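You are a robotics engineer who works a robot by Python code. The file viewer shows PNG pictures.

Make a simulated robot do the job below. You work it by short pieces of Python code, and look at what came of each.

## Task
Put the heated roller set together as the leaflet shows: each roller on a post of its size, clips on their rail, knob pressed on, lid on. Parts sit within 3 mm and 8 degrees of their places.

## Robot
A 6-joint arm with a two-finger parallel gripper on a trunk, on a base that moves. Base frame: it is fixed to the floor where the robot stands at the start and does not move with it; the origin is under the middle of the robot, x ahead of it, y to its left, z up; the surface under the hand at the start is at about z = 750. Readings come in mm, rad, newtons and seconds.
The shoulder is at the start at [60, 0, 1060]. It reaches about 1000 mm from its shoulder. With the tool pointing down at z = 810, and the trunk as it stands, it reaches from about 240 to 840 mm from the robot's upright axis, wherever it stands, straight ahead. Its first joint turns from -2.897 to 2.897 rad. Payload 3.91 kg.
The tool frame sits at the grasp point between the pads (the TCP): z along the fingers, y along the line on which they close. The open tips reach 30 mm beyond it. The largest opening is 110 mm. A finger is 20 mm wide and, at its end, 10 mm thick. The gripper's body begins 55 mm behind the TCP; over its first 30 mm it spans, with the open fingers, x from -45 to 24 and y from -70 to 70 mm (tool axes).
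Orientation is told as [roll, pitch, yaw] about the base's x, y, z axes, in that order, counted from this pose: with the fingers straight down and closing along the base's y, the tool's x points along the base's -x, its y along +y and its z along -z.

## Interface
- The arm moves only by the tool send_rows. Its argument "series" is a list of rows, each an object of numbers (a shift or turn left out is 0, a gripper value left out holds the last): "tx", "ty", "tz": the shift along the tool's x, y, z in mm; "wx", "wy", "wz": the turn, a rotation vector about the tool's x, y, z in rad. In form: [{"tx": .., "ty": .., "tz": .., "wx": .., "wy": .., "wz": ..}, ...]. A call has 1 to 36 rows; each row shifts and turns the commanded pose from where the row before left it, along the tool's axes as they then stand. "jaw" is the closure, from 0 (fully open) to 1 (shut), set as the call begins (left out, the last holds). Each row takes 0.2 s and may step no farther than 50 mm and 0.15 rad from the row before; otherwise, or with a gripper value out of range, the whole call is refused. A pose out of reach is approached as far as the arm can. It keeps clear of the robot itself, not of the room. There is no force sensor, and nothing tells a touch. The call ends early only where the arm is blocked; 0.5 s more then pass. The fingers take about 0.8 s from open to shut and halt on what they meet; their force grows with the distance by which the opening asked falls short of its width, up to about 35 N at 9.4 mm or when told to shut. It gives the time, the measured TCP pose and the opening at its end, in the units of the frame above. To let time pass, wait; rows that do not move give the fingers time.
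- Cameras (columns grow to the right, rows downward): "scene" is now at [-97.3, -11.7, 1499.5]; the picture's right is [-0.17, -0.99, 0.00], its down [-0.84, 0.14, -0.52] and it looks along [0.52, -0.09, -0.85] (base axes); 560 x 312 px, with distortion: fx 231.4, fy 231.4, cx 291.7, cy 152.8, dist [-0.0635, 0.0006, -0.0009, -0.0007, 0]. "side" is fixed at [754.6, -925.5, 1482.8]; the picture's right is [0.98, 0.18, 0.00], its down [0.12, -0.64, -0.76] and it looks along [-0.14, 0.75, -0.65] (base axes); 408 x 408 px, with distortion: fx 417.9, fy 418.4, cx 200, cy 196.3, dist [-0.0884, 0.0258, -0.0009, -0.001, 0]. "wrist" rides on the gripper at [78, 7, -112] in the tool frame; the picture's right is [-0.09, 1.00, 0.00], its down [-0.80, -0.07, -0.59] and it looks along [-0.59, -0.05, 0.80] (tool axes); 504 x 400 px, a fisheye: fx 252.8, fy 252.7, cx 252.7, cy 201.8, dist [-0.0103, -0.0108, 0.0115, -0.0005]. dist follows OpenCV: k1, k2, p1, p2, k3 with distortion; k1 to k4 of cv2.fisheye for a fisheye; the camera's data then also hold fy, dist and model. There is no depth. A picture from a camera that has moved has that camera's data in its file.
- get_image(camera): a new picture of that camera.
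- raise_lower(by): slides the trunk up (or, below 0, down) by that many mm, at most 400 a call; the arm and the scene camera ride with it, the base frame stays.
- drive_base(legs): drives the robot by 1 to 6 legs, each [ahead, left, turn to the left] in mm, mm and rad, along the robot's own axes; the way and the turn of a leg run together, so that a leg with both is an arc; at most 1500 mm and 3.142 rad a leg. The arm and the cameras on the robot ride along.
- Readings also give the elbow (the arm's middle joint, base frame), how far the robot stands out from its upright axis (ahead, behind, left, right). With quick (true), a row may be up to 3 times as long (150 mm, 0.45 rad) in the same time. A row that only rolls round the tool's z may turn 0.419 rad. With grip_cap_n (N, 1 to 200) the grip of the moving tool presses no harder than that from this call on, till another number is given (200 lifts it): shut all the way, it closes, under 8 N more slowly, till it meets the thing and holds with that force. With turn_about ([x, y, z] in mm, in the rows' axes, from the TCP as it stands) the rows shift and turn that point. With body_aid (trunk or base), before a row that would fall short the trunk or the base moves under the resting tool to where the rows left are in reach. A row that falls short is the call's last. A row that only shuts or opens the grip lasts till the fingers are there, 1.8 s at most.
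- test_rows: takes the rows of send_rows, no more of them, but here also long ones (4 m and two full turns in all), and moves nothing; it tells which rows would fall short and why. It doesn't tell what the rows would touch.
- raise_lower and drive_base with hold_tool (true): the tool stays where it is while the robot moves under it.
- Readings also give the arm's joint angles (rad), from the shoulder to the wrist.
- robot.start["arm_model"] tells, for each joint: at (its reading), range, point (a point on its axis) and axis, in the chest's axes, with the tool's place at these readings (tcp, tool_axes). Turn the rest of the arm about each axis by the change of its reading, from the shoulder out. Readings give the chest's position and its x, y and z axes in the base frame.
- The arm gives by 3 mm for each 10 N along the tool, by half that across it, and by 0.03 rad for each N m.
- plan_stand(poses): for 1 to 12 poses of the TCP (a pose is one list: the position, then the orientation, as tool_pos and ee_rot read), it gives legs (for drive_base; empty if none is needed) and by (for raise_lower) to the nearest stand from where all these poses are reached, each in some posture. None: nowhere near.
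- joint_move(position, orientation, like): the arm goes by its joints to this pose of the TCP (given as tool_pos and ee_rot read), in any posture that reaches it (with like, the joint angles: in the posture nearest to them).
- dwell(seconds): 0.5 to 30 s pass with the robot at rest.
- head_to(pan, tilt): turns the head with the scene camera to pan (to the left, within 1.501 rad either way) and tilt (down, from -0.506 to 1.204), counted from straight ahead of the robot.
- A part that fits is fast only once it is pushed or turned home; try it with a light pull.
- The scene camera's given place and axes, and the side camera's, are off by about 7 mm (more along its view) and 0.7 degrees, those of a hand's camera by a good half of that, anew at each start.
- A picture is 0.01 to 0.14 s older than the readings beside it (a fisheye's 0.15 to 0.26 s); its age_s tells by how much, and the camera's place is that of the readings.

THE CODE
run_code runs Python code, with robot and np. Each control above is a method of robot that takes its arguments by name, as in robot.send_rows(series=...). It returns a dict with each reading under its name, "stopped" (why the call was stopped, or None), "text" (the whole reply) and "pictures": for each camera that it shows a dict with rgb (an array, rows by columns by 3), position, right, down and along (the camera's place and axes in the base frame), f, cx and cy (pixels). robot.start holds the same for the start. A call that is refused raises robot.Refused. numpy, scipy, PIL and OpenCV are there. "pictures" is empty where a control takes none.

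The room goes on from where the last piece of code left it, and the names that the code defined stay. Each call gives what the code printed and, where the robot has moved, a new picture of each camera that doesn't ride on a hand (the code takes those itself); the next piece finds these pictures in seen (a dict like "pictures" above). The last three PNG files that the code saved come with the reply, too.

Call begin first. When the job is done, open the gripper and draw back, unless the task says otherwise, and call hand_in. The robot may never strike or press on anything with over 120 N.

Request:
begin()

```text
The code runs in /workdir/runs/start0.
time: 0.0
tool_pos: [447.0, 81.0, 1055.8]
ee_rot: [-0.001, -0.001, 0.0]
opening: 110.1
joint angles: [-0.37, 0.351, 0.0, 1.731, 0.0, 1.059, 0.372]
elbow: [150.3, 38.4, 1479.9]
trunk travel left (down, up): [-475.0, 65.0]
robot x, y, heading: [0.8, 3.0, 0.002]
stands out: [495.0, 280.0, 280.0, 280.0]
chest position: [0.2, 1.4, 1060.8]
chest axes: [[1.0, 0.0, -0.0006], [0.0, 1.0, -0.0003], [0.0006, 0.0003, 1.0]]
head pan, tilt: [-0.168, 1.019]
at 0 s; pictures: scene, side
```

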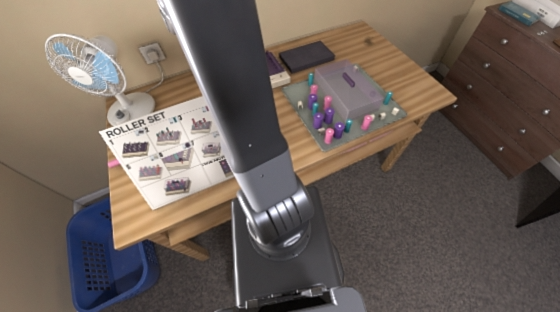

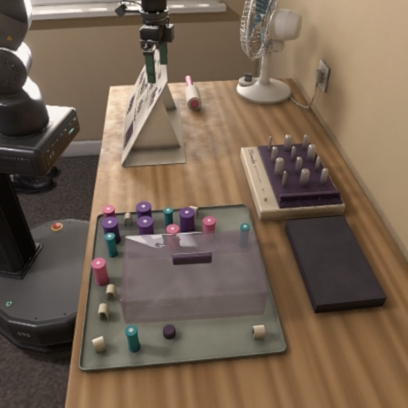

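```python
from PIL import Image
import cv2, json
s=robot.start
for k,v in s.items():
    if k!='pictures': print(k, v)
for c,p in s['pictures'].items():
    print(c,{k:v for k,v in p.items() if k!='rgb'})
r=robot.get_image(camera='wrist')
print(r.keys())
p=r['pictures']['wrist']; print({k:v for k,v in p.items() if k!='rgb'})
def sv(p,name,sc=2,box=None):
    a=p['rgb'] if isinstance(p,dict) else p
    if box is not None: a=a[box[1]:box[3],box[0]:box[2]]
    Image.fromarray(cv2.resize(a,None,fx=sc,fy=sc,interpolation=cv2.INTER_CUBIC)).save(name)
sv(p,'w.png',2); sv(s['pictures']['scene'],'s.png',3); sv(s['pictures']['side'],'d.png',3)
```

```text
stopped None
text time: 0.0
tool_pos: [447.0, 81.0, 1055.8]
ee_rot: [-0.001, -0.001, 0.0]
opening: 110.1
joint angles: [-0.37, 0.351, 0.0, 1.731, 0.0, 1.059, 0.372]
elbow: [150.3, 38.4, 1479.9]
trunk travel left (down, up): [-475.0, 65.0]
robot x, y, heading: [0.8, 3.0, 0.002]
stands out: [495.0, 280.0, 280.0, 280.0]
chest position: [0.2, 1.4, 1060.8]
chest axes: [[1.0, 0.0, -0.0006], [0.0, 1.0, -0.0003], [0.0006, 0.0003, 1.0]]
head pan, tilt: [-0.168, 1.019]
time 0.0
tool_pos [447.0, 81.0, 1055.8]
ee_rot [-0.001, -0.001, 0.0]
opening 110.1
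joint angles [-0.37, 0.351, 0.0, 1.731, 0.0, 1.059, 0.372]
elbow [150.3, 38.4, 1479.9]
trunk travel left (down, up) [-475.0, 65.0]
robot x, y, heading [0.8, 3.0, 0.002]
stands out [495.0, 280.0, 280.0, 280.0]
chest position [0.2, 1.4, 1060.8]
chest axes [[1.0, 0.0, -0.0006], [0.0, 1.0, -0.0003], [0.0006, 0.0003, 1.0]]
head pan, tilt [-0.168, 1.019]
arm_model {'at': [-0.37088, 0.35168, 0.0, 1.73137, -0.00017, 1.05854, 0.37088], 'range': [[-2.86234, 2.86234], [-1.46608, 2.05949], [0.0, 0.0], [0.03491, 2.6529], [-2.86234, 2.86234], [-2.00713, 2.00713], [-3.00197, 3.00197]], 'point': [[59.5, -0.3, -179.8], [59.4, -0.4, 0.2], [100.7, 15.7, 121.3], [153.4, 36.2, 421.1], [224.2, 63.7, 321.2], [446.7, 80.4, 201.3], [446.8, 80.4, 131.3]], 'axis': [[0.0006, 0.0003, -1.0], [-0.3624, 0.932, 0.0001], [0.0, 0.0, 0.0], [-0.3624, 0.932, 0.0001], [0.8127, 0.316, -0.4895], [-0.3624, 0.932, 0.0], [0.0007, 0.0003, -1.0]], 'slides': [False, False, False, False, False, False, False], 'tcp': [446.9, 80.4, -3.7], 'tool_axes': [[-1.0, 0.0, -0.0007], [0.0, 1.0, 0.0003], [0.0007, 0.0003, -1.0]]}
scene {'position': array([ -97.3,  -11.7, 1499.5]), 'right': array([-1.671e-01, -9.859e-01,  4.000e-04]), 'down': array([-0.8398,  0.1421, -0.5239]), 'along': array([ 0.5165, -0.0879, -0.8518]), 'f': 231.4, 'cx': 291.7, 'cy': 152.8, 'fy': 231.4, 'dist': array([-0.0635,  0.0006, -0.0009, -0.0007,  0.    ]), 'model': 'radial', 'age_s': 0.073}
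wrist {'position': array([ 369.8,   88.2, 1166.4]), 'right': array([ 8.88e-02,  9.96e-01, -1.00e-04]), 'down': array([ 0.8012, -0.0714,  0.5942]), 'along': array([ 0.5919, -0.0528, -0.8043]), 'f': 252.8, 'cx': 252.7, 'cy': 201.8, 'fy': 252.7, 'dist': array([-0.0103, -0.0108,  0.0115, -0.0005]), 'model': 'fisheye', 'age_s': 0.209}
side {'position': array([ 754.6, -925.5, 1482.8]), 'right': array([0.9829, 0.1839, 0.    ]), 'down': array([ 0.1189, -0.6353, -0.7631]), 'along': array([-0.1403,  0.7501, -0.6463]), 'f': 417.9, 'cx': 200.0, 'cy': 196.3, 'fy': 418.4, 'dist': array([-0.0884,  0.0258, -0.0009, -0.001 ,  0.    ]), 'model': 'radial', 'age_s': 0.083}
dict_keys(['stopped', 'text', 'taken', 'pictures'])
{'position': array([ 369.8,   88.2, 1166.4]), 'right': array([ 8.88e-02,  9.96e-01, -1.00e-04]), 'down': array([ 0.8012, -0.0714,  0.5942]), 'along': array([ 0.5919, -0.0528, -0.8043]), 'f': 252.8, 'cx': 252.7, 'cy': 201.8, 'fy': 252.7, 'dist': array([-0.0103, -0.0108,  0.0115, -0.0005]), 'model': 'fisheye', 'age_s': 0.209}
at 0 s; pictures: w.png, s.png, d.png
```

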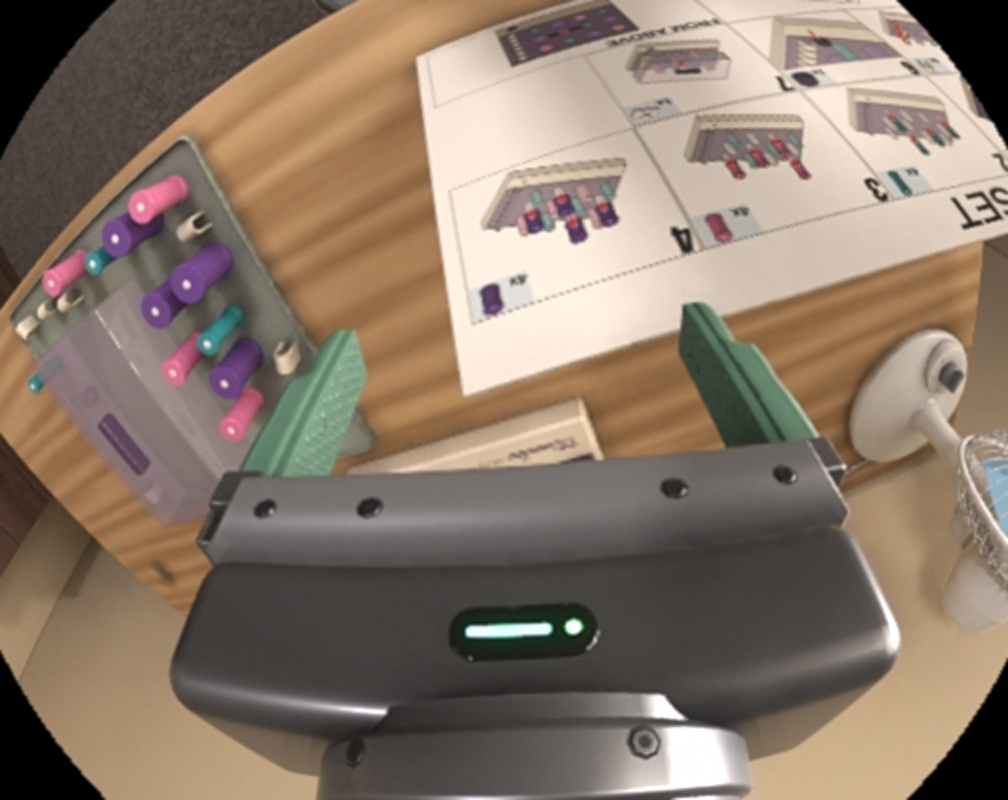

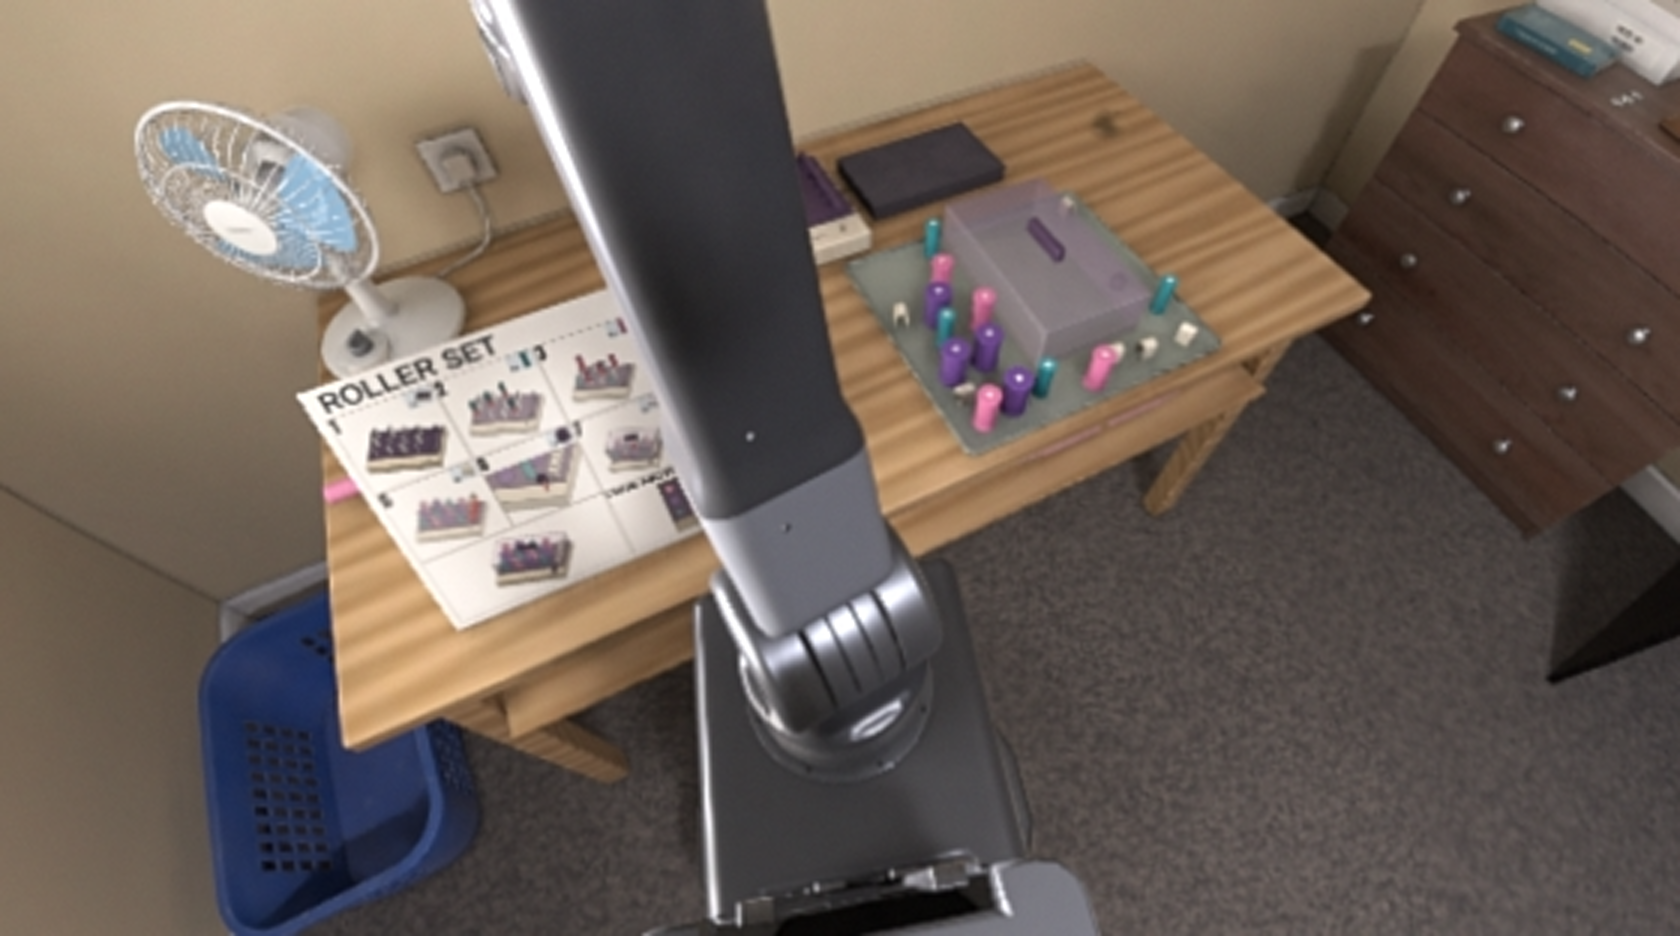

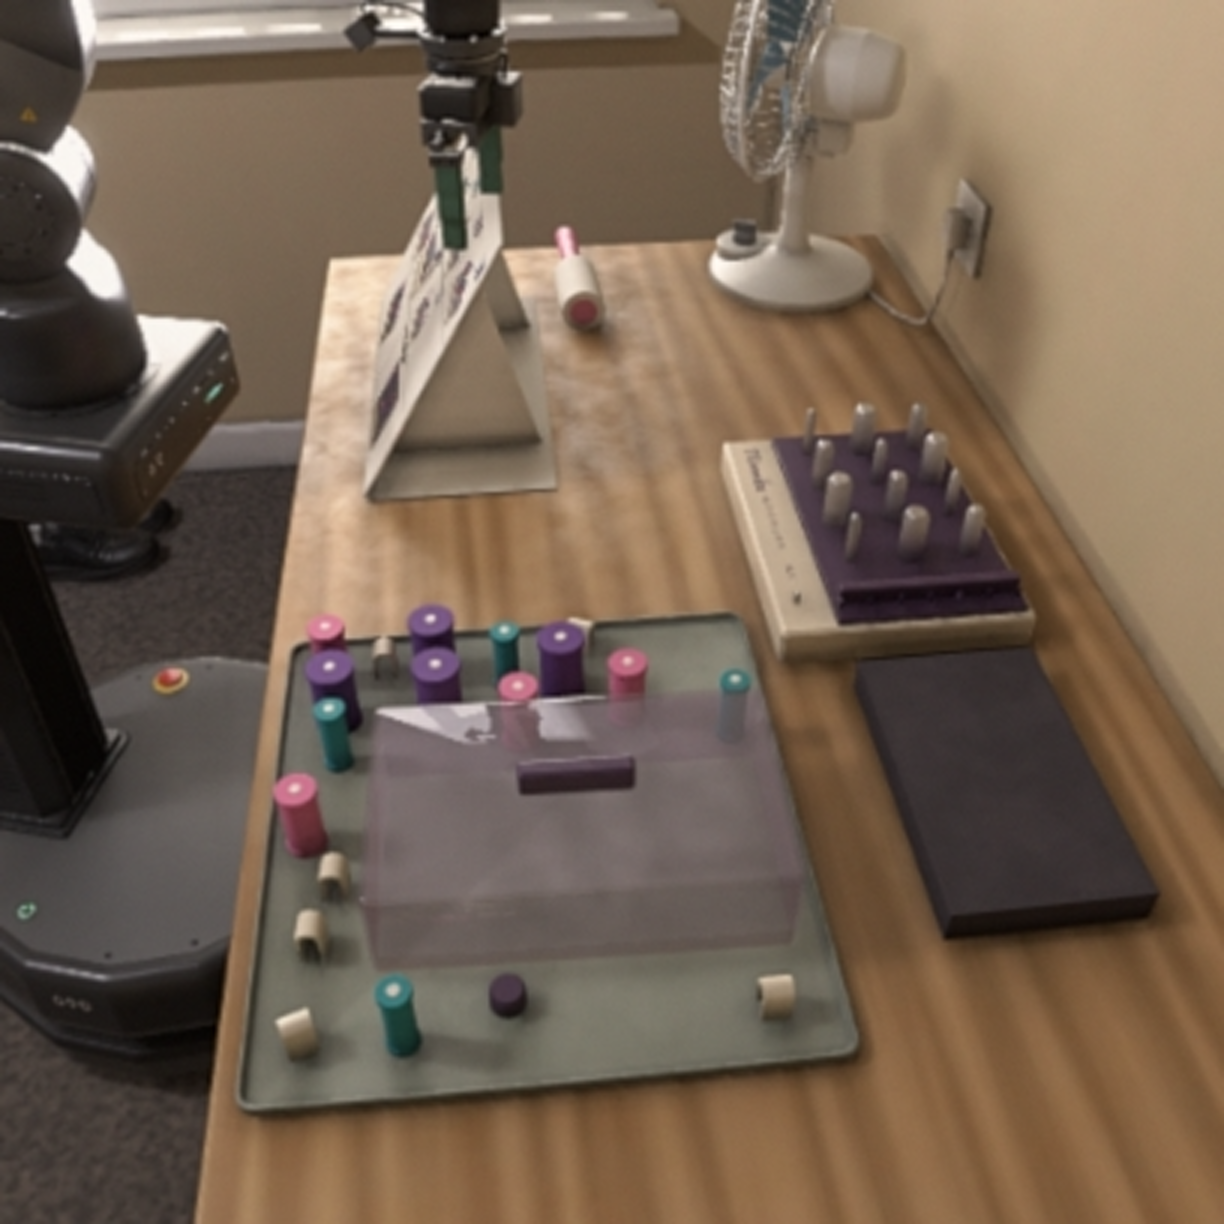

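```python
from scipy.spatial.transform import Rotation as Rot
np.set_printoptions(precision=2,suppress=True,linewidth=160)
R0=np.diag([-1.,1,-1])
def rpy2R(e): return Rot.from_euler('xyz',e).as_matrix()@R0
def R2rpy(R): return Rot.from_matrix(R@R0).as_euler('xyz')
def camR(p):
    M=np.array([p['right'],p['down'],p['along']],float).T
    U,_,V=np.linalg.svd(M); return U@V
def Kof(p): return np.array([[p['f'],0,p['cx']],[0,p['fy'],p['cy']],[0,0,1.]])
def cray(p,uv):
    uv=np.array(uv,float).reshape(-1,2)
    if p['model']=='fisheye':
        x=(uv[:,0]-p['cx'])/p['f']; y=(uv[:,1]-p['cy'])/p['fy']; td=np.hypot(x,y)+1e-12; t=td.copy(); k=p['dist']
        for i in range(15): t=td/(1+k[0]*t**2+k[1]*t**4+k[2]*t**6+k[3]*t**8)
        return np.c_[x/td*np.sin(t),y/td*np.sin(t),np.cos(t)]
    n=cv2.undistortPoints(uv.reshape(-1,1,2),Kof(p),np.array(p['dist'],float)).reshape(-1,2)
    d=np.c_[n,np.ones(len(n))]; return d/np.linalg.norm(d,axis=1)[:,None]
def ray(p,uv): return cray(p,uv)@camR(p).T
def cproj(p,Q):
    if p['model']=='fisheye':
        r=np.hypot(Q[:,0],Q[:,1])+1e-12; t=np.arctan2(r,Q[:,2]); k=p['dist']
        td=t*(1+k[0]*t**2+k[1]*t**4+k[2]*t**6+k[3]*t**8)
        return np.c_[p['cx']+p['f']*td*Q[:,0]/r,p['cy']+p['fy']*td*Q[:,1]/r]
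    x=Q[:,0]/Q[:,2]; y=Q[:,1]/Q[:,2]; k=p['dist']; r2=x*x+y*y; f=1+k[0]*r2+k[1]*r2**2+k[4]*r2**3
    return np.c_[p['cx']+p['f']*(x*f+2*k[2]*x*y+k[3]*(r2+2*x*x)),p['cy']+p['fy']*(y*f+k[2]*(r2+2*y*y)+2*k[3]*x*y)]
def proj(p,P):
    P=np.array(P,float).reshape(-1,3); return cproj(p,(P-p['position'])@camR(p))
def onz(p,uv,z):
    d=ray(p,uv); o=np.array(p['position']); return o+d*((z-o[2])/d[:,2])[:,None]
def tri(obs):
    A=np.zeros((3,3)); b=np.zeros(3)
    for p,uv in obs:
        d=ray(p,uv)[0]; M=np.eye(3)-np.outer(d,d); A+=M; b+=M@p['position']
    X=np.linalg.solve(A,b); return X,[np.round(proj(p,X)[0]-uv,1) for p,uv in obs]
S0=s['pictures']['scene']; D0=s['pictures']['side']; W0=p
f3=lambda u,v:((u+.5)/3-.5,(v+.5)/3-.5)
f2=lambda u,v:((u+.5)/2-.5,(v+.5)/2-.5)
print('leaflet top right',tri([(W0,f2(465,395)),(D0,f3(502,245))]))
print('leaflet top left',tri([(S0,f3(298,395)),(D0,f3(475,140))]))
print('leaflet bot right',tri([(W0,f2(418,57)),(D0,f3(367,490))]))
print('leaflet bot left',onz(S0,f3(460,628),750))
print('tray',onz(D0,[f3(293,648),f3(742,615),f3(858,1050),f3(240,1108)],755))
print('tray',onz(S0,[f3(972,453),f3(845,262),f3(1220,345)],755))
print('base',onz(D0,[f3(724,443),f3(783,640),f3(1035,615)],780))
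print('table',onz(D0,[f3(330,260),f3(880,238),f3(195,1220)],750),onz(S0,[f3(345,745),f3(1370,295),f3(1088,62)],750))
print('pink',tri([(S0,f3(990,393)),(D0,f3(326,627)),(W0,f2(141,207))]))
print('teal',tri([(S0,f3(1169,279)),(D0,f3(394,988)),(W0,f2(35,385))]))
print('fan',tri([(S0,f3(240,228)),(D0,f3(725,60))]))
```

```text
leaflet top right (array([ 480.87,   63.19, 1009.58]), [array([0.8, 1.4]), array([-0.4,  0.3])])
leaflet top left (array([361.04, 456.47, 974.89]), [array([7.1, 6.3]), array([ 3.3, -6.5])])
leaflet bot right (array([339.76,  24.32, 757.1 ]), [array([0.3, 0.6]), array([-0.4, -0. ])])
leaflet bot left [[214.78 411.47 750.  ]]
tray [[ 351.74 -204.92  755.  ]
 [ 724.66  -91.57  755.  ]
 [ 839.86 -494.2   755.  ]
 [ 469.64 -604.02  755.  ]]
tray [[ 343.23 -210.03  755.  ]
 [ 712.66 -100.94  755.  ]
 [ 461.16 -605.79  755.  ]]
base [[ 681.9   138.05  780.  ]
 [ 762.38 -145.27  780.  ]
 [ 973.74  -74.29  780.  ]]
table [[ 117.24  524.36  750.  ]
 [ 835.24  729.91  750.  ]
 [ 468.55 -672.41  750.  ]] [[ 101.14  522.3   750.  ]
 [ 524.16 -896.65  750.  ]
 [1223.92 -675.44  750.  ]]
pink (array([ 398.04, -232.75,  805.93]), [array([-2. , -0.3]), array([-0.6,  1.7]), array([-2.9,  0. ])])
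teal (array([ 552.99, -537.19,  803.77]), [array([-2.1,  0.2]), array([-0.1,  2.2]), array([-2.4,  0.1])])
fan (array([ 619.06,  594.26, 1014.83]), [array([-0.5, -0.5]), array([-0.2,  0.5])])
at 0 s; pictures: none, as the robot has not moved
```

```python
st={'r':s}
def upd(r):
    st['r']=r
    if r.get('stopped'): print('STOPPED:',r['stopped'])
    return r
def cur(): return np.array(st['r']['tool_pos'],float), rpy2R(st['r']['ee_rot'])
def mkrows(p0,Ra,p1,Rb,step=40,astep=0.12,n=None):
    rv=Rot.from_matrix(Ra.T@Rb).as_rotvec(); d=np.array(p1,float)-p0
    if n is None: n=max(1,int(np.ceil(max(np.linalg.norm(d)/step,np.linalg.norm(rv)/astep))))
    rows=[]; R=Ra.copy()
    for i in range(n):
        t=R.T@d/n; w=rv/n
        rows.append(dict(tx=float(t[0]),ty=float(t[1]),tz=float(t[2]),wx=float(w[0]),wy=float(w[1]),wz=float(w[2])))
        R=R@Rot.from_rotvec(w).as_matrix()
    return rows
def send(rows,**kw):
    r=None
    for i in range(0,len(rows),36):
        r=upd(robot.send_rows(series=rows[i:i+36],**kw))
        if r.get('stopped'): break
    return r
def move(p1,Rb=None,step=40,astep=0.12,**kw):
    p0,Ra=cur()
    if Rb is None: Rb=Ra
    return send(mkrows(p0,Ra,p1,Rb,step,astep),**kw)
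def test(p1,Rb):
    p0,Ra=cur(); return robot.test_rows(series=mkrows(p0,Ra,p1,Rb,100,0.3))['text']
def ori(yaw,pitch=0,roll=0): return rpy2R(np.radians([roll,pitch,yaw]))
def show():
    r=st['r']; print('t',r['time'],'pos',r['tool_pos'],'rpy',np.degrees(r['ee_rot']),'open',r['opening'],'q',r['joint angles'])
r=move([447,81,1150],ori(0)); print(r['text']); print(r['pictures'].keys())
CAMT=np.array([78,7,-112.])
for pit in (-20,-30,-40):
  for d in (240,300):
    R=ori(16,pit); n=np.array([-.83,-.24,.5]); c=np.array([350,240,880])+n*d+[0,0,40]
    print(pit,d,c-R@CAMT,test(c-R@CAMT,R))
```

```text
time: 1.1
tool_pos: [448.0, 81.9, 1150.1]
ee_rot: [-0.001, -0.001, 0.0]
opening: 110.1
joint angles: [-0.372, 0.237, 0.0, 1.576, 0.0, 1.328, 0.372]
elbow: [110.2, 22.2, 1491.8]
joints allow a turn about the tool's z of: [2.618, -3.316]
trunk travel left (down, up): [-475.0, 65.0]
robot x, y, heading: [0.8, 3.0, 0.002]
stands out: [494.0, 280.0, 280.0, 280.0]
chest position: [0.0, 1.3, 1060.8]
chest axes: [[1.0, 0.0, -0.0004], [0.0, 1.0, -0.0003], [0.0004, 0.0003, 1.0]]
head pan, tilt: [-0.168, 1.019]
dict_keys([])
-20 240 [260.01 206.43 961.43] every row is in reach
-20 300 [210.21 192.03 991.43] every row is in reach
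-30 240 [271.49 209.73 982.01] would fall short: row 3 (row 3: the arm would meet the robot's body; short by 4.0 mm and 0.017 rad; another posture of the arm reaches the last pose; with body_aid the robot looks for a place from which the rows are in reach)
-30 300 [ 221.69  195.33 1012.01] would fall short: row 3 (row 3: the arm would meet the robot's body; short by 15.0 mm and 0.035 rad; another posture of the arm reaches the last pose; with body_aid the robot looks for a place from which the rows are in reach)
-40 240 [ 279.37  211.98 1004.34] would fall short: row 3 (row 3: the arm would meet the robot's body; short by 23.0 mm and 0.07 rad; another posture of the arm reaches the last pose; with body_aid the robot looks for a place from which the rows are in reach)
-40 300 [ 229.57  197.58 1034.34] would fall short: row 3 (row 3: the arm would meet the robot's body; short by 33.0 mm and 0.087 rad; another posture of the arm reaches the last pose; with body_aid the robot looks for a place from which the rows are in reach)
at 1 s; pictures: scene, side
```

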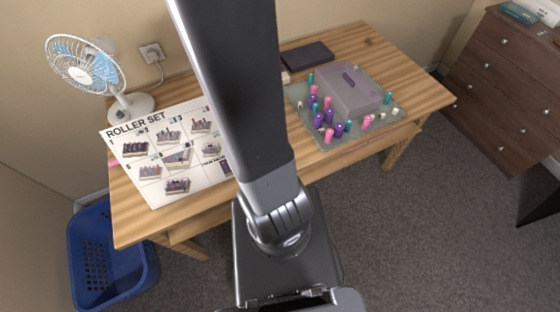

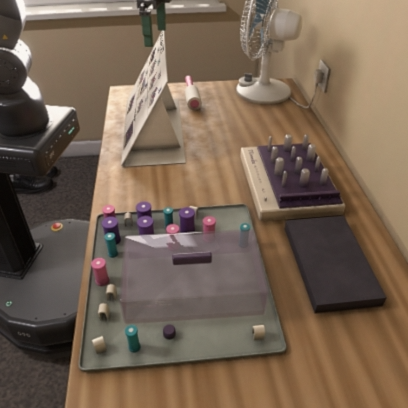

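```python
def wimg():
    robot.dwell(seconds=0.5)
    p=robot.get_image(camera='wrist')['pictures']['wrist']; p['tcp'],p['R']=cur(); return p
move([265,210,1150],ori(16,-10)); show()
move([260,206,965],ori(16,-20)); show()
L1=wimg()
sv(L1['rgb'][::-1,::-1].copy(),'w.png',3)
```

```text
t 2.7 pos [261.4, 209.6, 1148.5] rpy [-0.11 -9.91 15.81] open 110.1 q [-1.122, -0.075, 0.0, 1.913, -0.141, 1.192, 0.892]
t 4.9 pos [264.3, 206.9, 965.3] rpy [ -0.06 -20.05  16.04] open 110.1 q [-1.094, 0.298, 0.0, 2.428, -0.991, 0.302, 1.752]
at 5 s; pictures: scene, side, w.png
```

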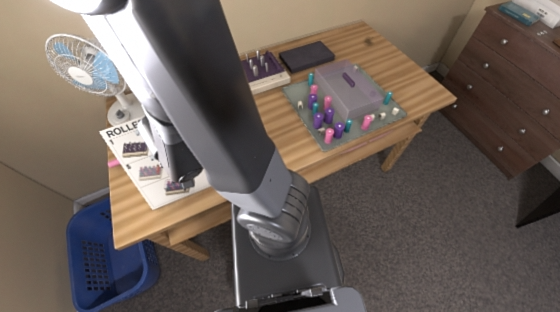

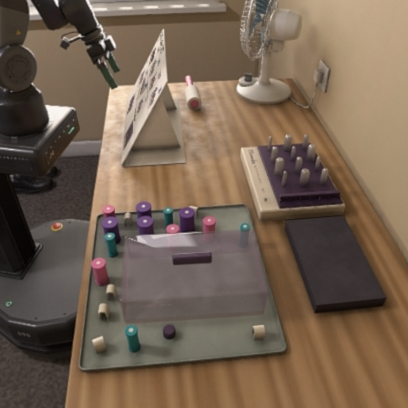

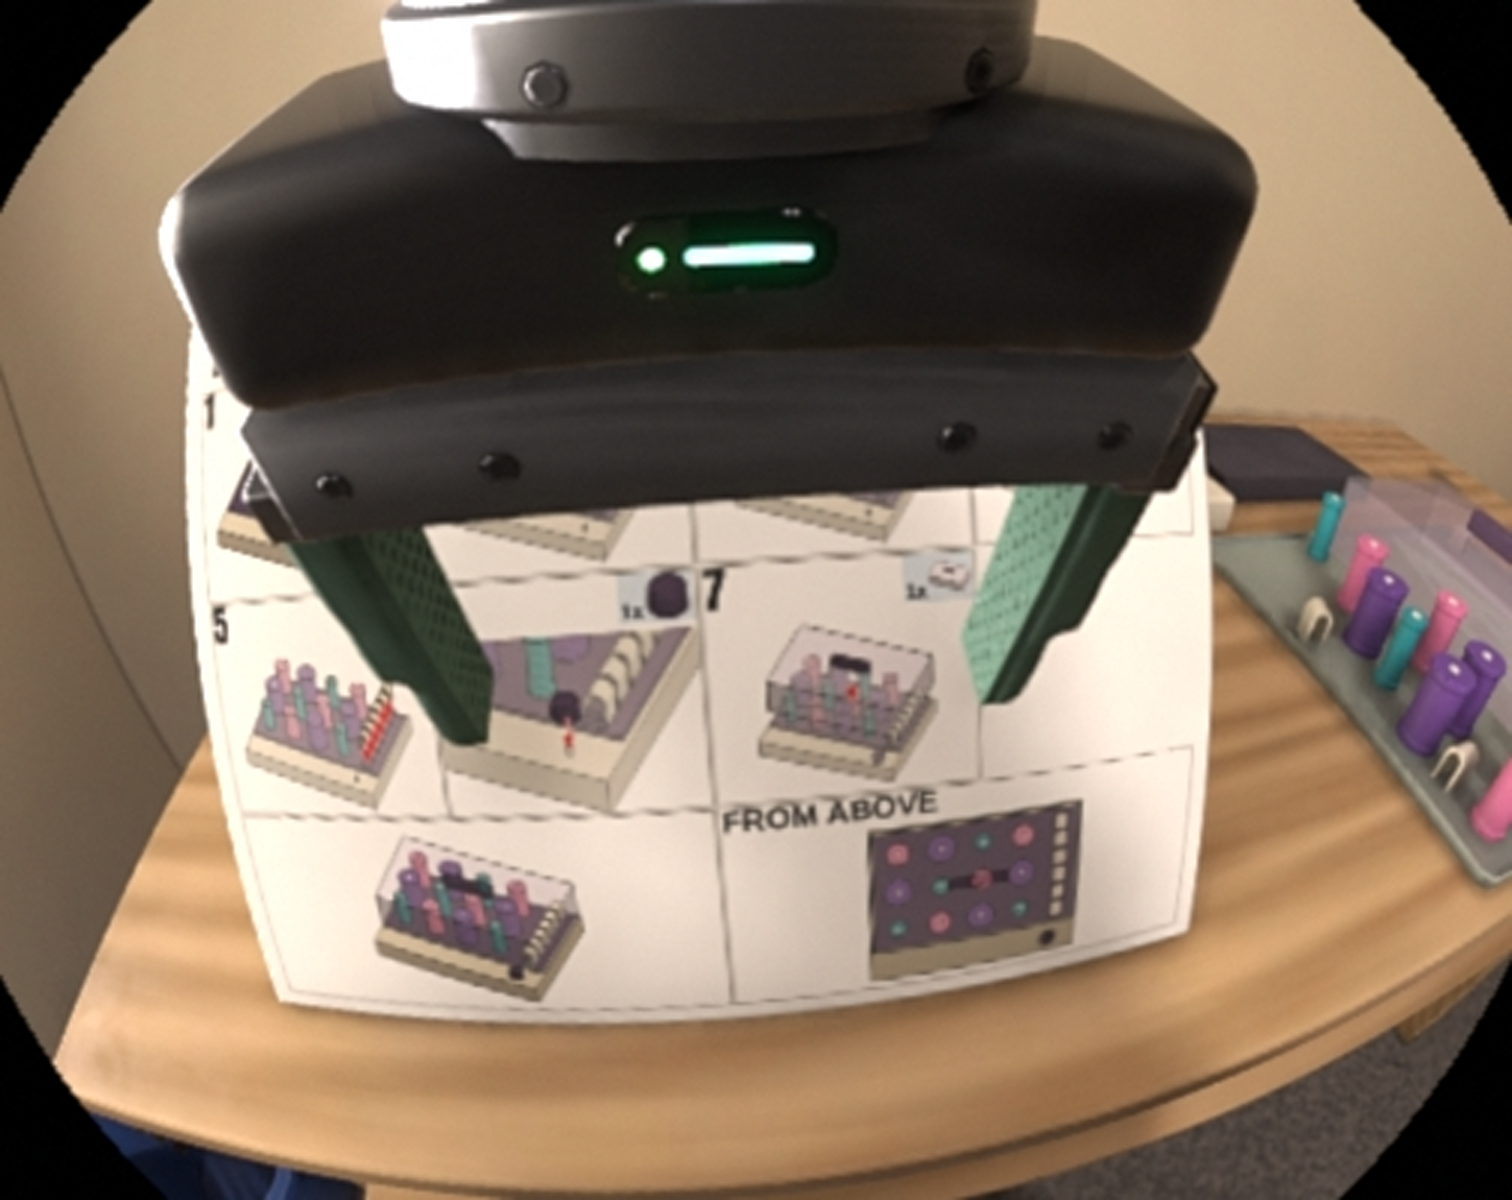

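```python
move([262,330,950],ori(16,-20)); show(); L2=wimg()
move([335,320,1080],ori(16,-20)); show(); L3=wimg()
move([375,190,1080],ori(16,-20)); show(); L4=wimg()
A=np.array([340,24,757.]); B=np.array([481,63,1010.]); 
eu=np.array([0.305,-0.952,0]); ev=(B-A); ev-=eu*(ev@eu); ev/=np.linalg.norm(ev)
def rect(p,O,ex,ey,w,h,sc):
    u,v=np.meshgrid(np.arange(int(w*sc))/sc,np.arange(int(h*sc))/sc)
    P=O+u.reshape(-1,1)*ex+v.reshape(-1,1)*ey
    m=proj(p,P).astype(np.float32).reshape(u.shape+(2,))
    return cv2.remap(p['rgb'],m[...,0],m[...,1],cv2.INTER_CUBIC)
O=A+ev*300-eu*420
for n_,L in (('a',L2),('b',L3),('c',L4)):
    Image.fromarray(rect(L,O,eu,-ev,430,310,3.4)).save(n_+'.png')
```

```text
t 6.8 pos [259.4, 327.8, 949.4] rpy [ -0.11 -20.05  16.04] open 110.1 q [-1.3, 0.501, 0.0, 2.143, -0.787, 0.424, 1.733]
t 8.7 pos [336.1, 319.3, 1083.3] rpy [  0.11 -19.88  16.1 ] open 110.1 q [-1.127, 0.274, 0.0, 1.848, -0.354, 0.812, 1.065]
t 10.6 pos [377.9, 189.6, 1079.3] rpy [  0.23 -19.88  16.1 ] open 110.1 q [-0.805, 0.134, 0.0, 1.997, -0.255, 0.721, 0.689]
at 11 s; pictures: scene, side, a.png, b.png, c.png
```

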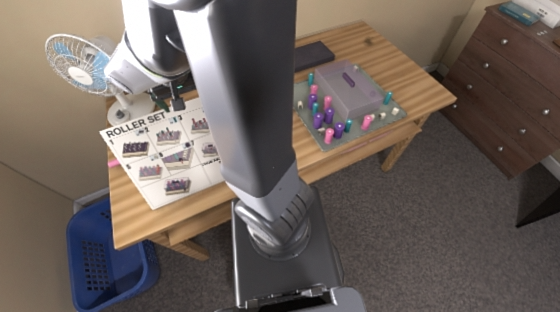

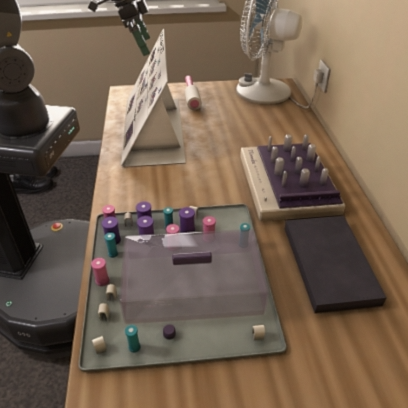

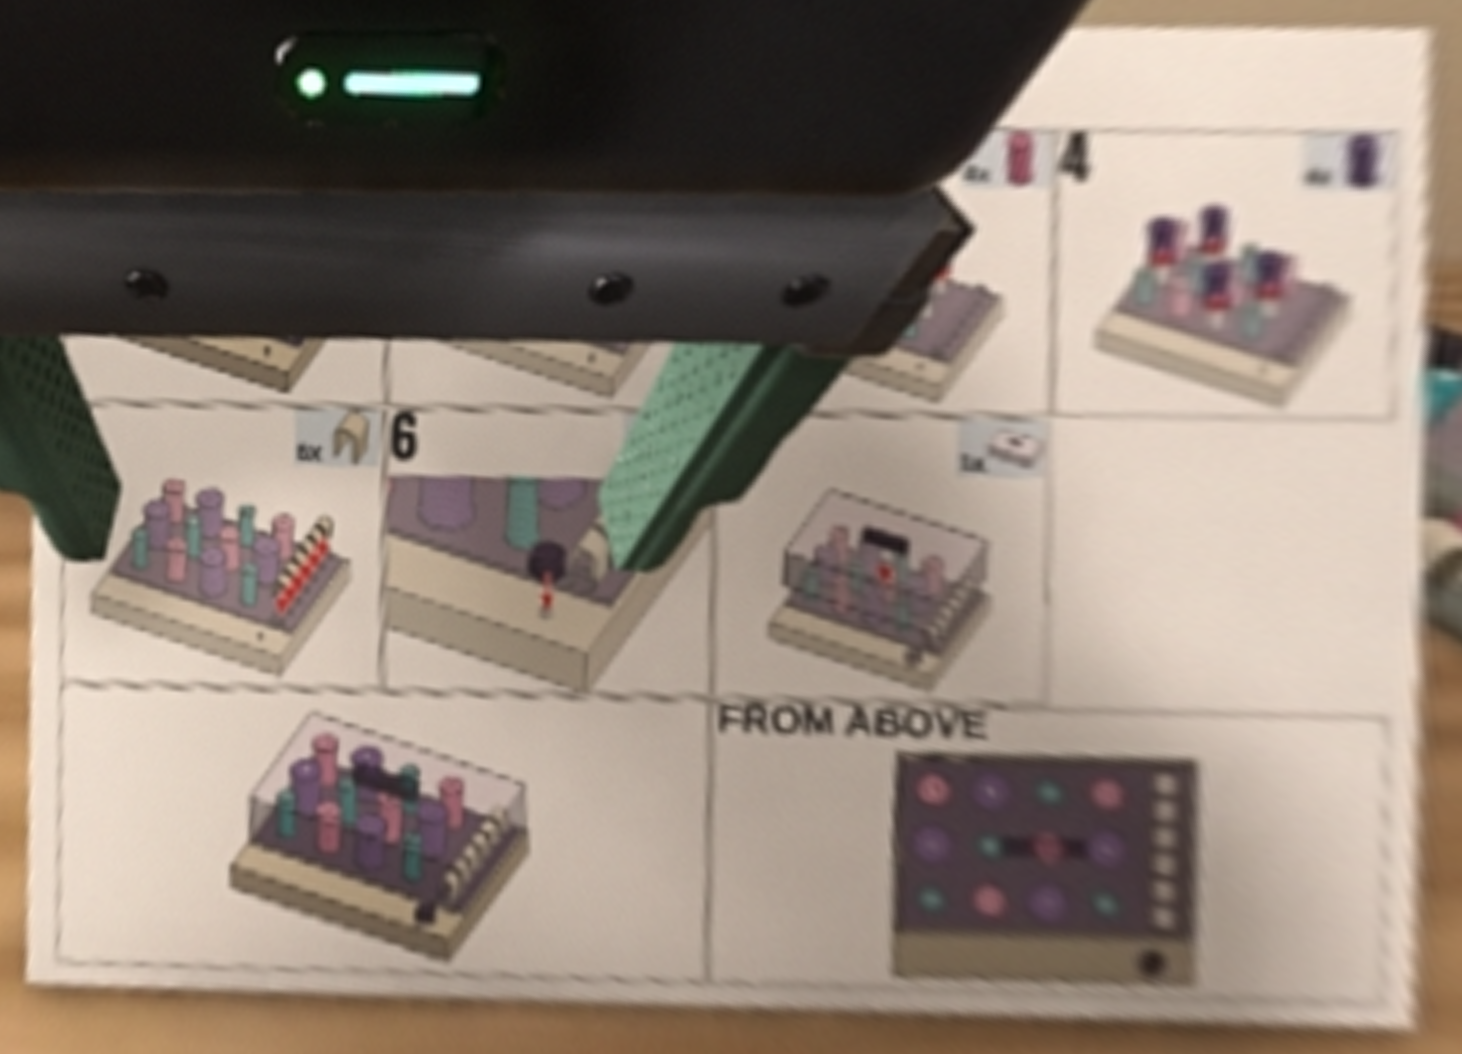

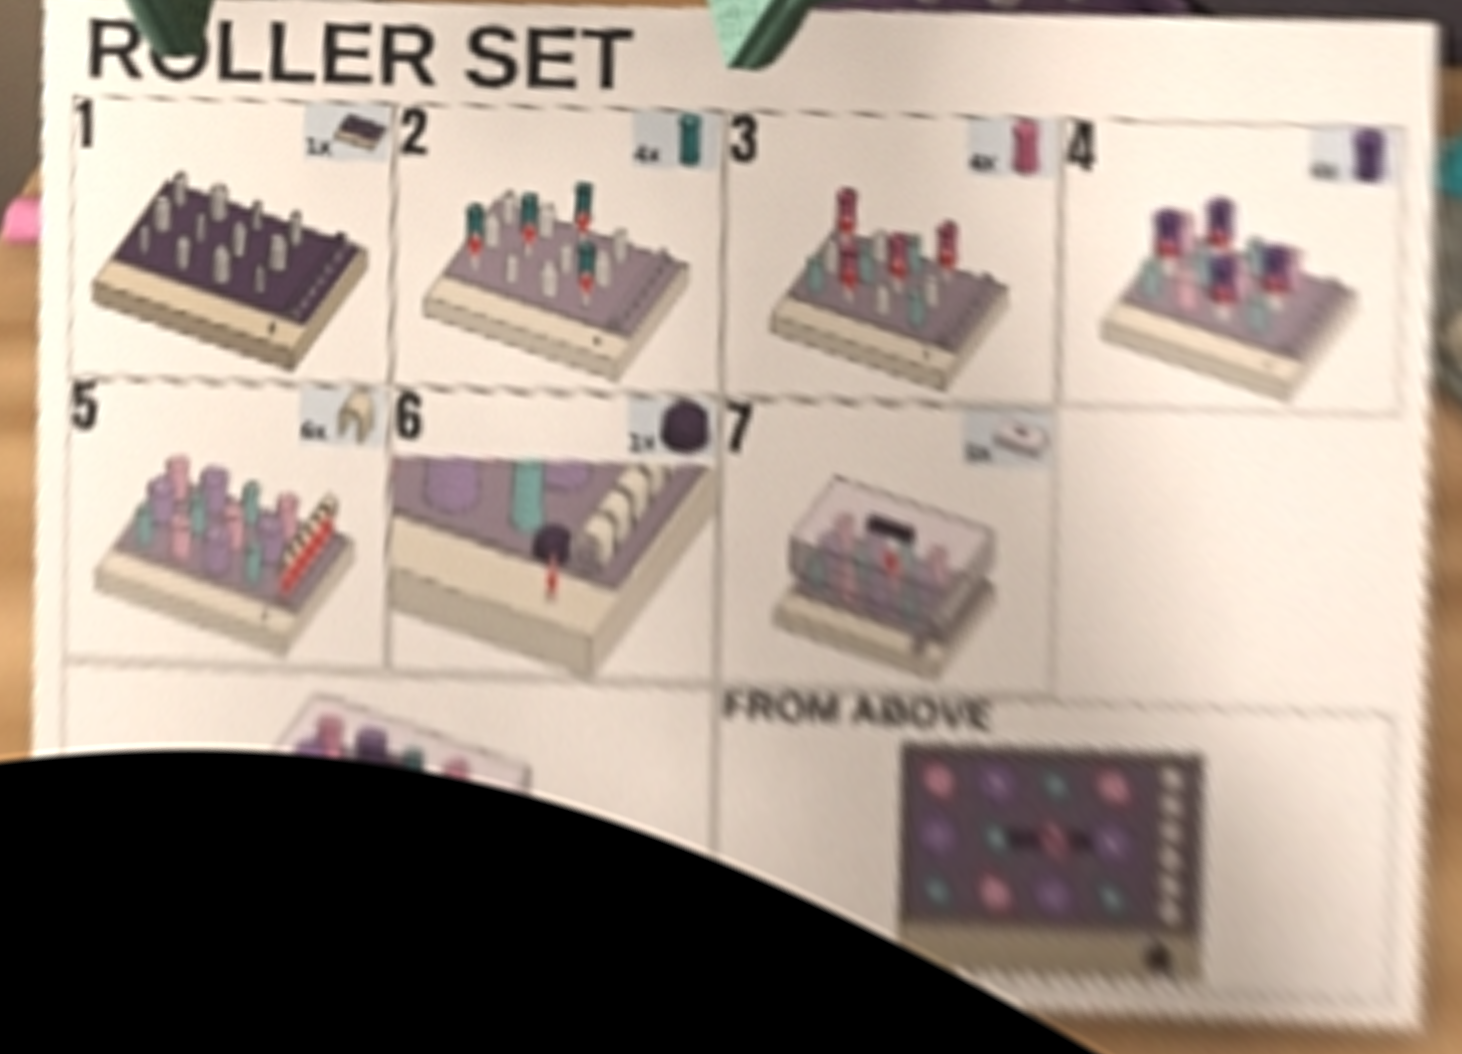

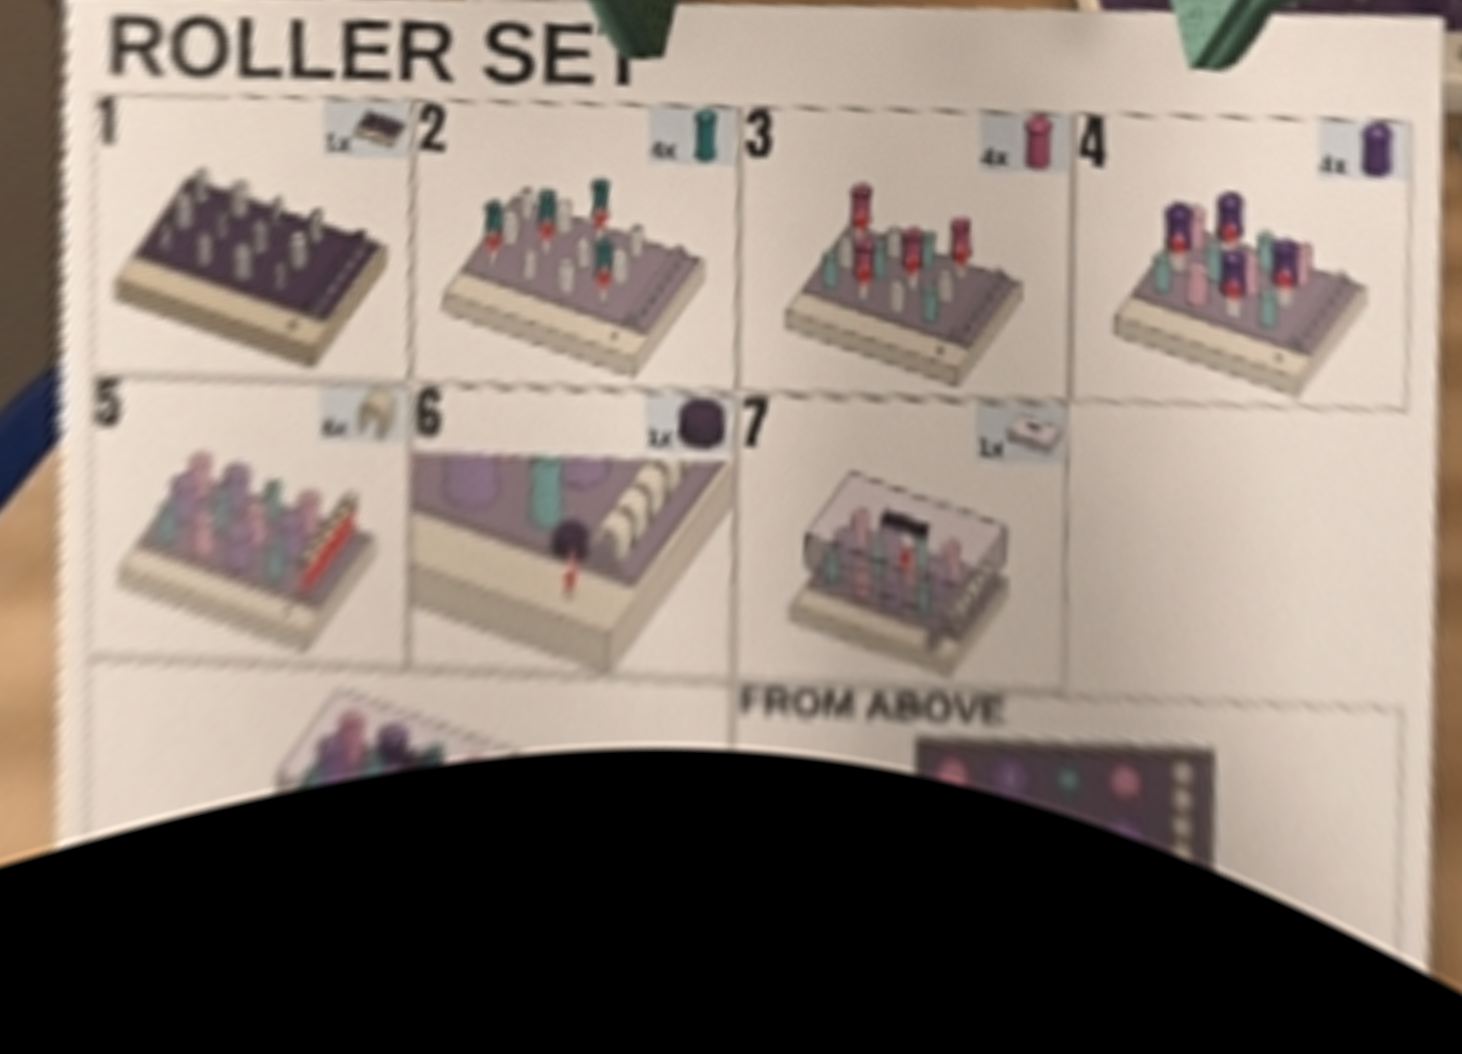

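```python
move([380,150,1140],ori(16,-10)); move([520,-200,1100],ori(16,0)); show()
print('chest top front right',tri([(S0,f3(945,563)),(D0,f3(100,440))]))
print('chest top front left',tri([(S0,f3(697,598)),(D0,f3(226,326))]))
for uv in [(95,520),(238,385),(70,835),(125,738),(15,520)]:
    d=ray(D0,f3(*uv))[0]; o=D0['position']
    for y in (-130,-70,70,130): print(uv,y,o+d*(y-o[1])/d[1])
TH=np.radians(16.5); eU=np.array([np.cos(TH),np.sin(TH),0]); eV=np.array([-np.sin(TH),np.cos(TH),0])
def T(u,v,z): return u*eU+v*eV+np.array([0,0,z])
def toT(P): P=np.array(P,float); return np.stack([P@eU,P@eV,P[...,2]],-1)
e=[0,0,TH]
ps=[list(T(*q))+e for q in [(890,-100,900),(890,-330,810),(310,-330,800),(310,-680,790),(640,-680,790),(890,-100,820),(310,-330,900)]]
print(robot.plan_stand(poses=[[float(a) for a in q] for q in ps])['text'])
V1=wimg(); sv(V1['rgb'][::-1,::-1].copy(),'w.png',3)
```

```text
t 15.1 pos [520.8, -199.0, 1101.9] rpy [-0.11  0.06 16.16] open 110.1 q [0.276, 0.511, 0.0, 1.354, -0.003, 1.274, -0.559]
chest top front right (array([ 154.4 , -117.35,  884.26]), [array([-1.4, -1.1]), array([-1.9,  0.9])])
chest top front left (array([165.22, 121.81, 867.41]), [array([-1.3, -1.2]), array([-1.4,  1. ])])
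(95, 520) -130 [ 140.1  -130.    807.39]
(95, 520) -70 [ 93.75 -70.   756.44]
(95, 520) 70 [-14.4   70.   637.58]
(95, 520) 130 [-60.75 130.   586.63]
(238, 385) -130 [ 310.75 -130.    965.61]
(238, 385) -70 [277.27 -70.   926.6 ]
(238, 385) 70 [199.16  70.   835.58]
(238, 385) 130 [165.68 130.   796.57]
(70, 835) -130 [ -35.22 -130.    316.23]
(70, 835) -70 [-94.79 -70.   228.24]
(70, 835) 70 [-233.79   70.     22.93]
(70, 835) 130 [-293.36  130.    -65.06]
(125, 738) -130 [  89.94 -130.    510.16]
(125, 738) -70 [ 39.8  -70.   436.79]
(125, 738) 70 [-77.17  70.   265.62]
(125, 738) 130 [-127.3   130.    192.26]
(15, 520) -130 [  54.62 -130.    795.81]
(15, 520) -70 [  1.83 -70.   743.99]
(15, 520) 70 [-121.36   70.    623.09]
(15, 520) 130 [-174.16  130.    571.27]
legs: [[150.0, -75.0, 0.0]]
by: 0.0
at 16 s; pictures: scene, side, w.png
```

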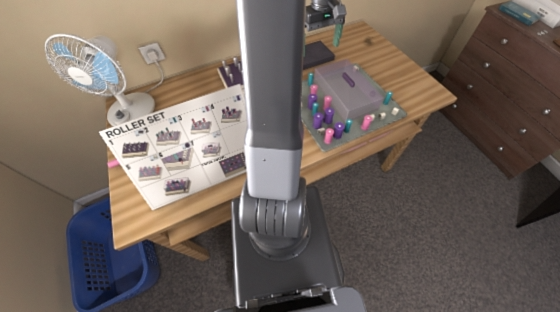

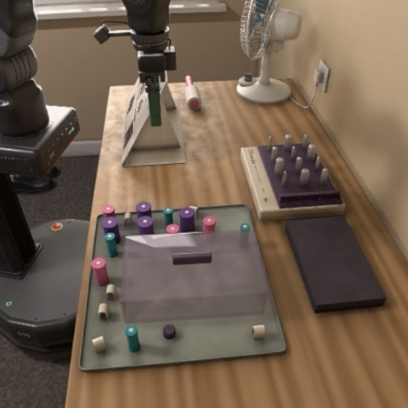

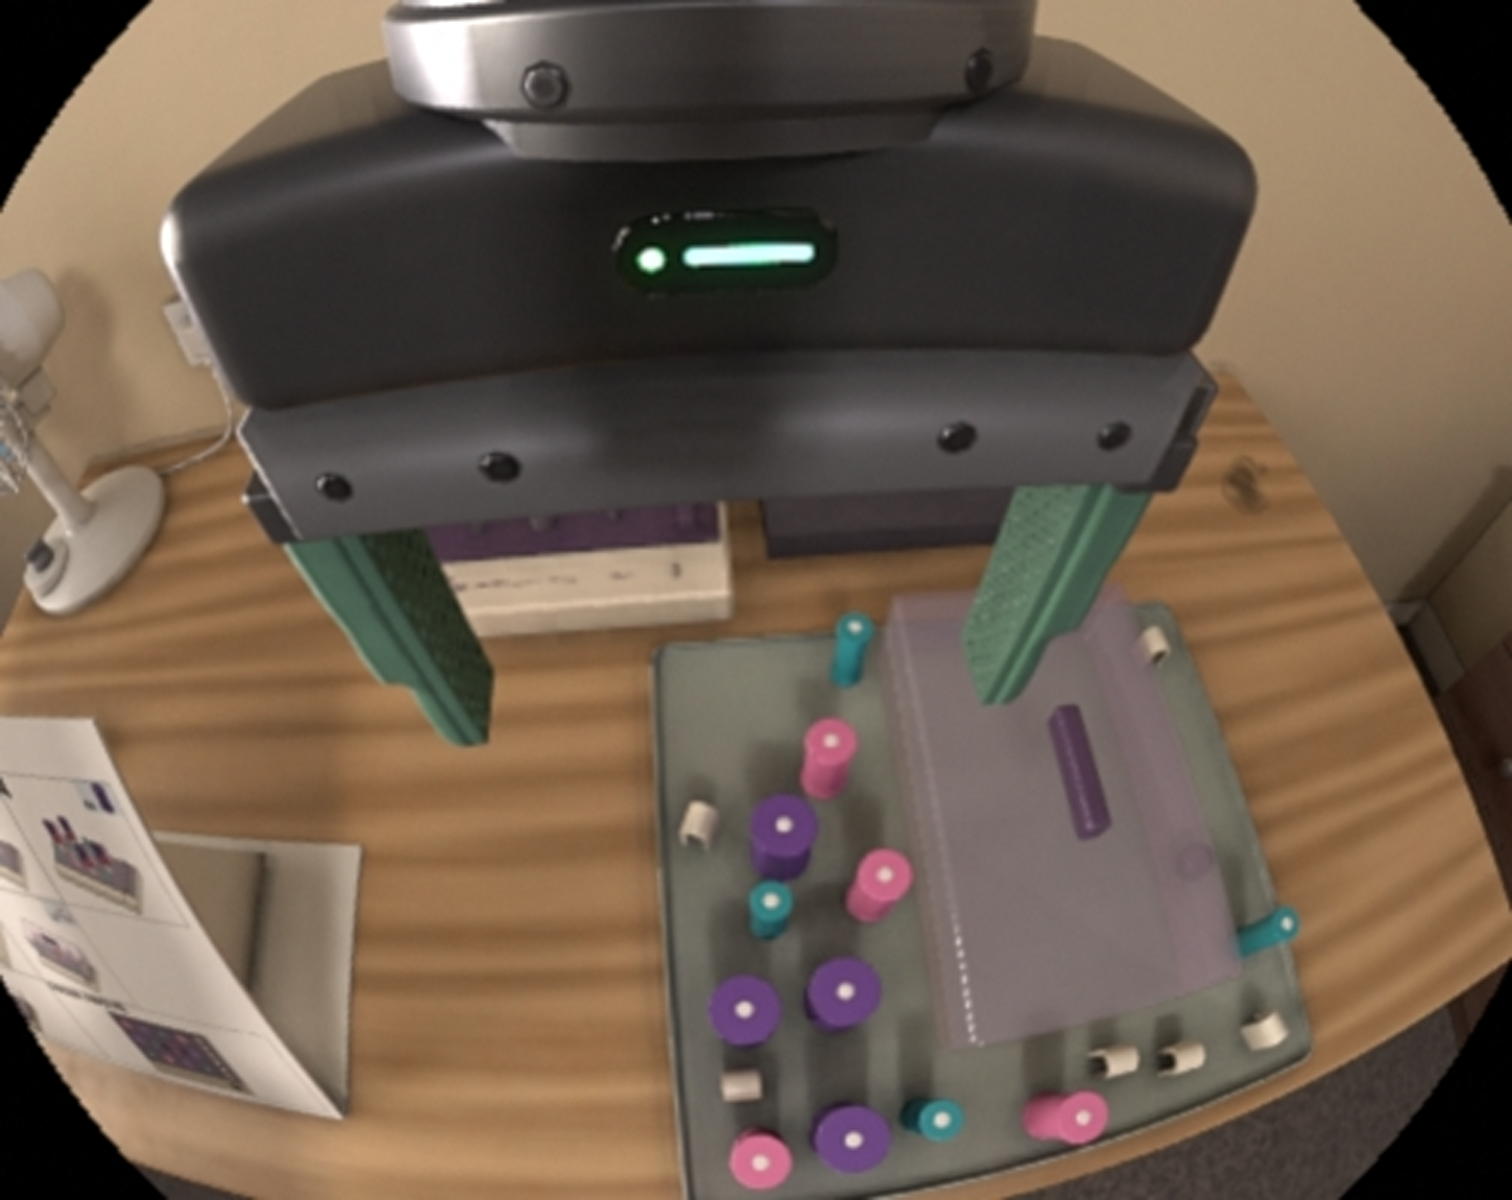

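```python
r=upd(robot.drive_base(legs=[[0,0,float(TH)],[0,-135,0],[115,0,0]])); print(r['text'])
print(toT(np.r_[r['robot x, y, heading'][:2],0]))
r=upd(robot.head_to(pan=-0.35,tilt=0.9))
```

```text
time: 19.0
tool_pos: [707.2, -130.3, 1100.7]
ee_rot: [-0.003, 0.003, 0.576]
opening: 110.1
joint angles: [0.276, 0.511, 0.0, 1.354, -0.002, 1.274, -0.557]
elbow: [372.9, -69.8, 1458.2]
trunk travel left (down, up): [-475.0, 65.0]
robot x, y, heading: [148.6, -92.9, 0.295]
stands out: [586.0, 280.0, 280.0, 280.0]
chest position: [150.2, -91.0, 1059.2]
chest axes: [[0.9574, 0.2888, -0.0012], [-0.2888, 0.9574, 0.0005], [0.0013, -0.0002, 1.0]]
head pan, tilt: [-0.168, 1.019]
[ 116.1  -131.28    0.  ]
at 20 s; pictures: scene, side
```

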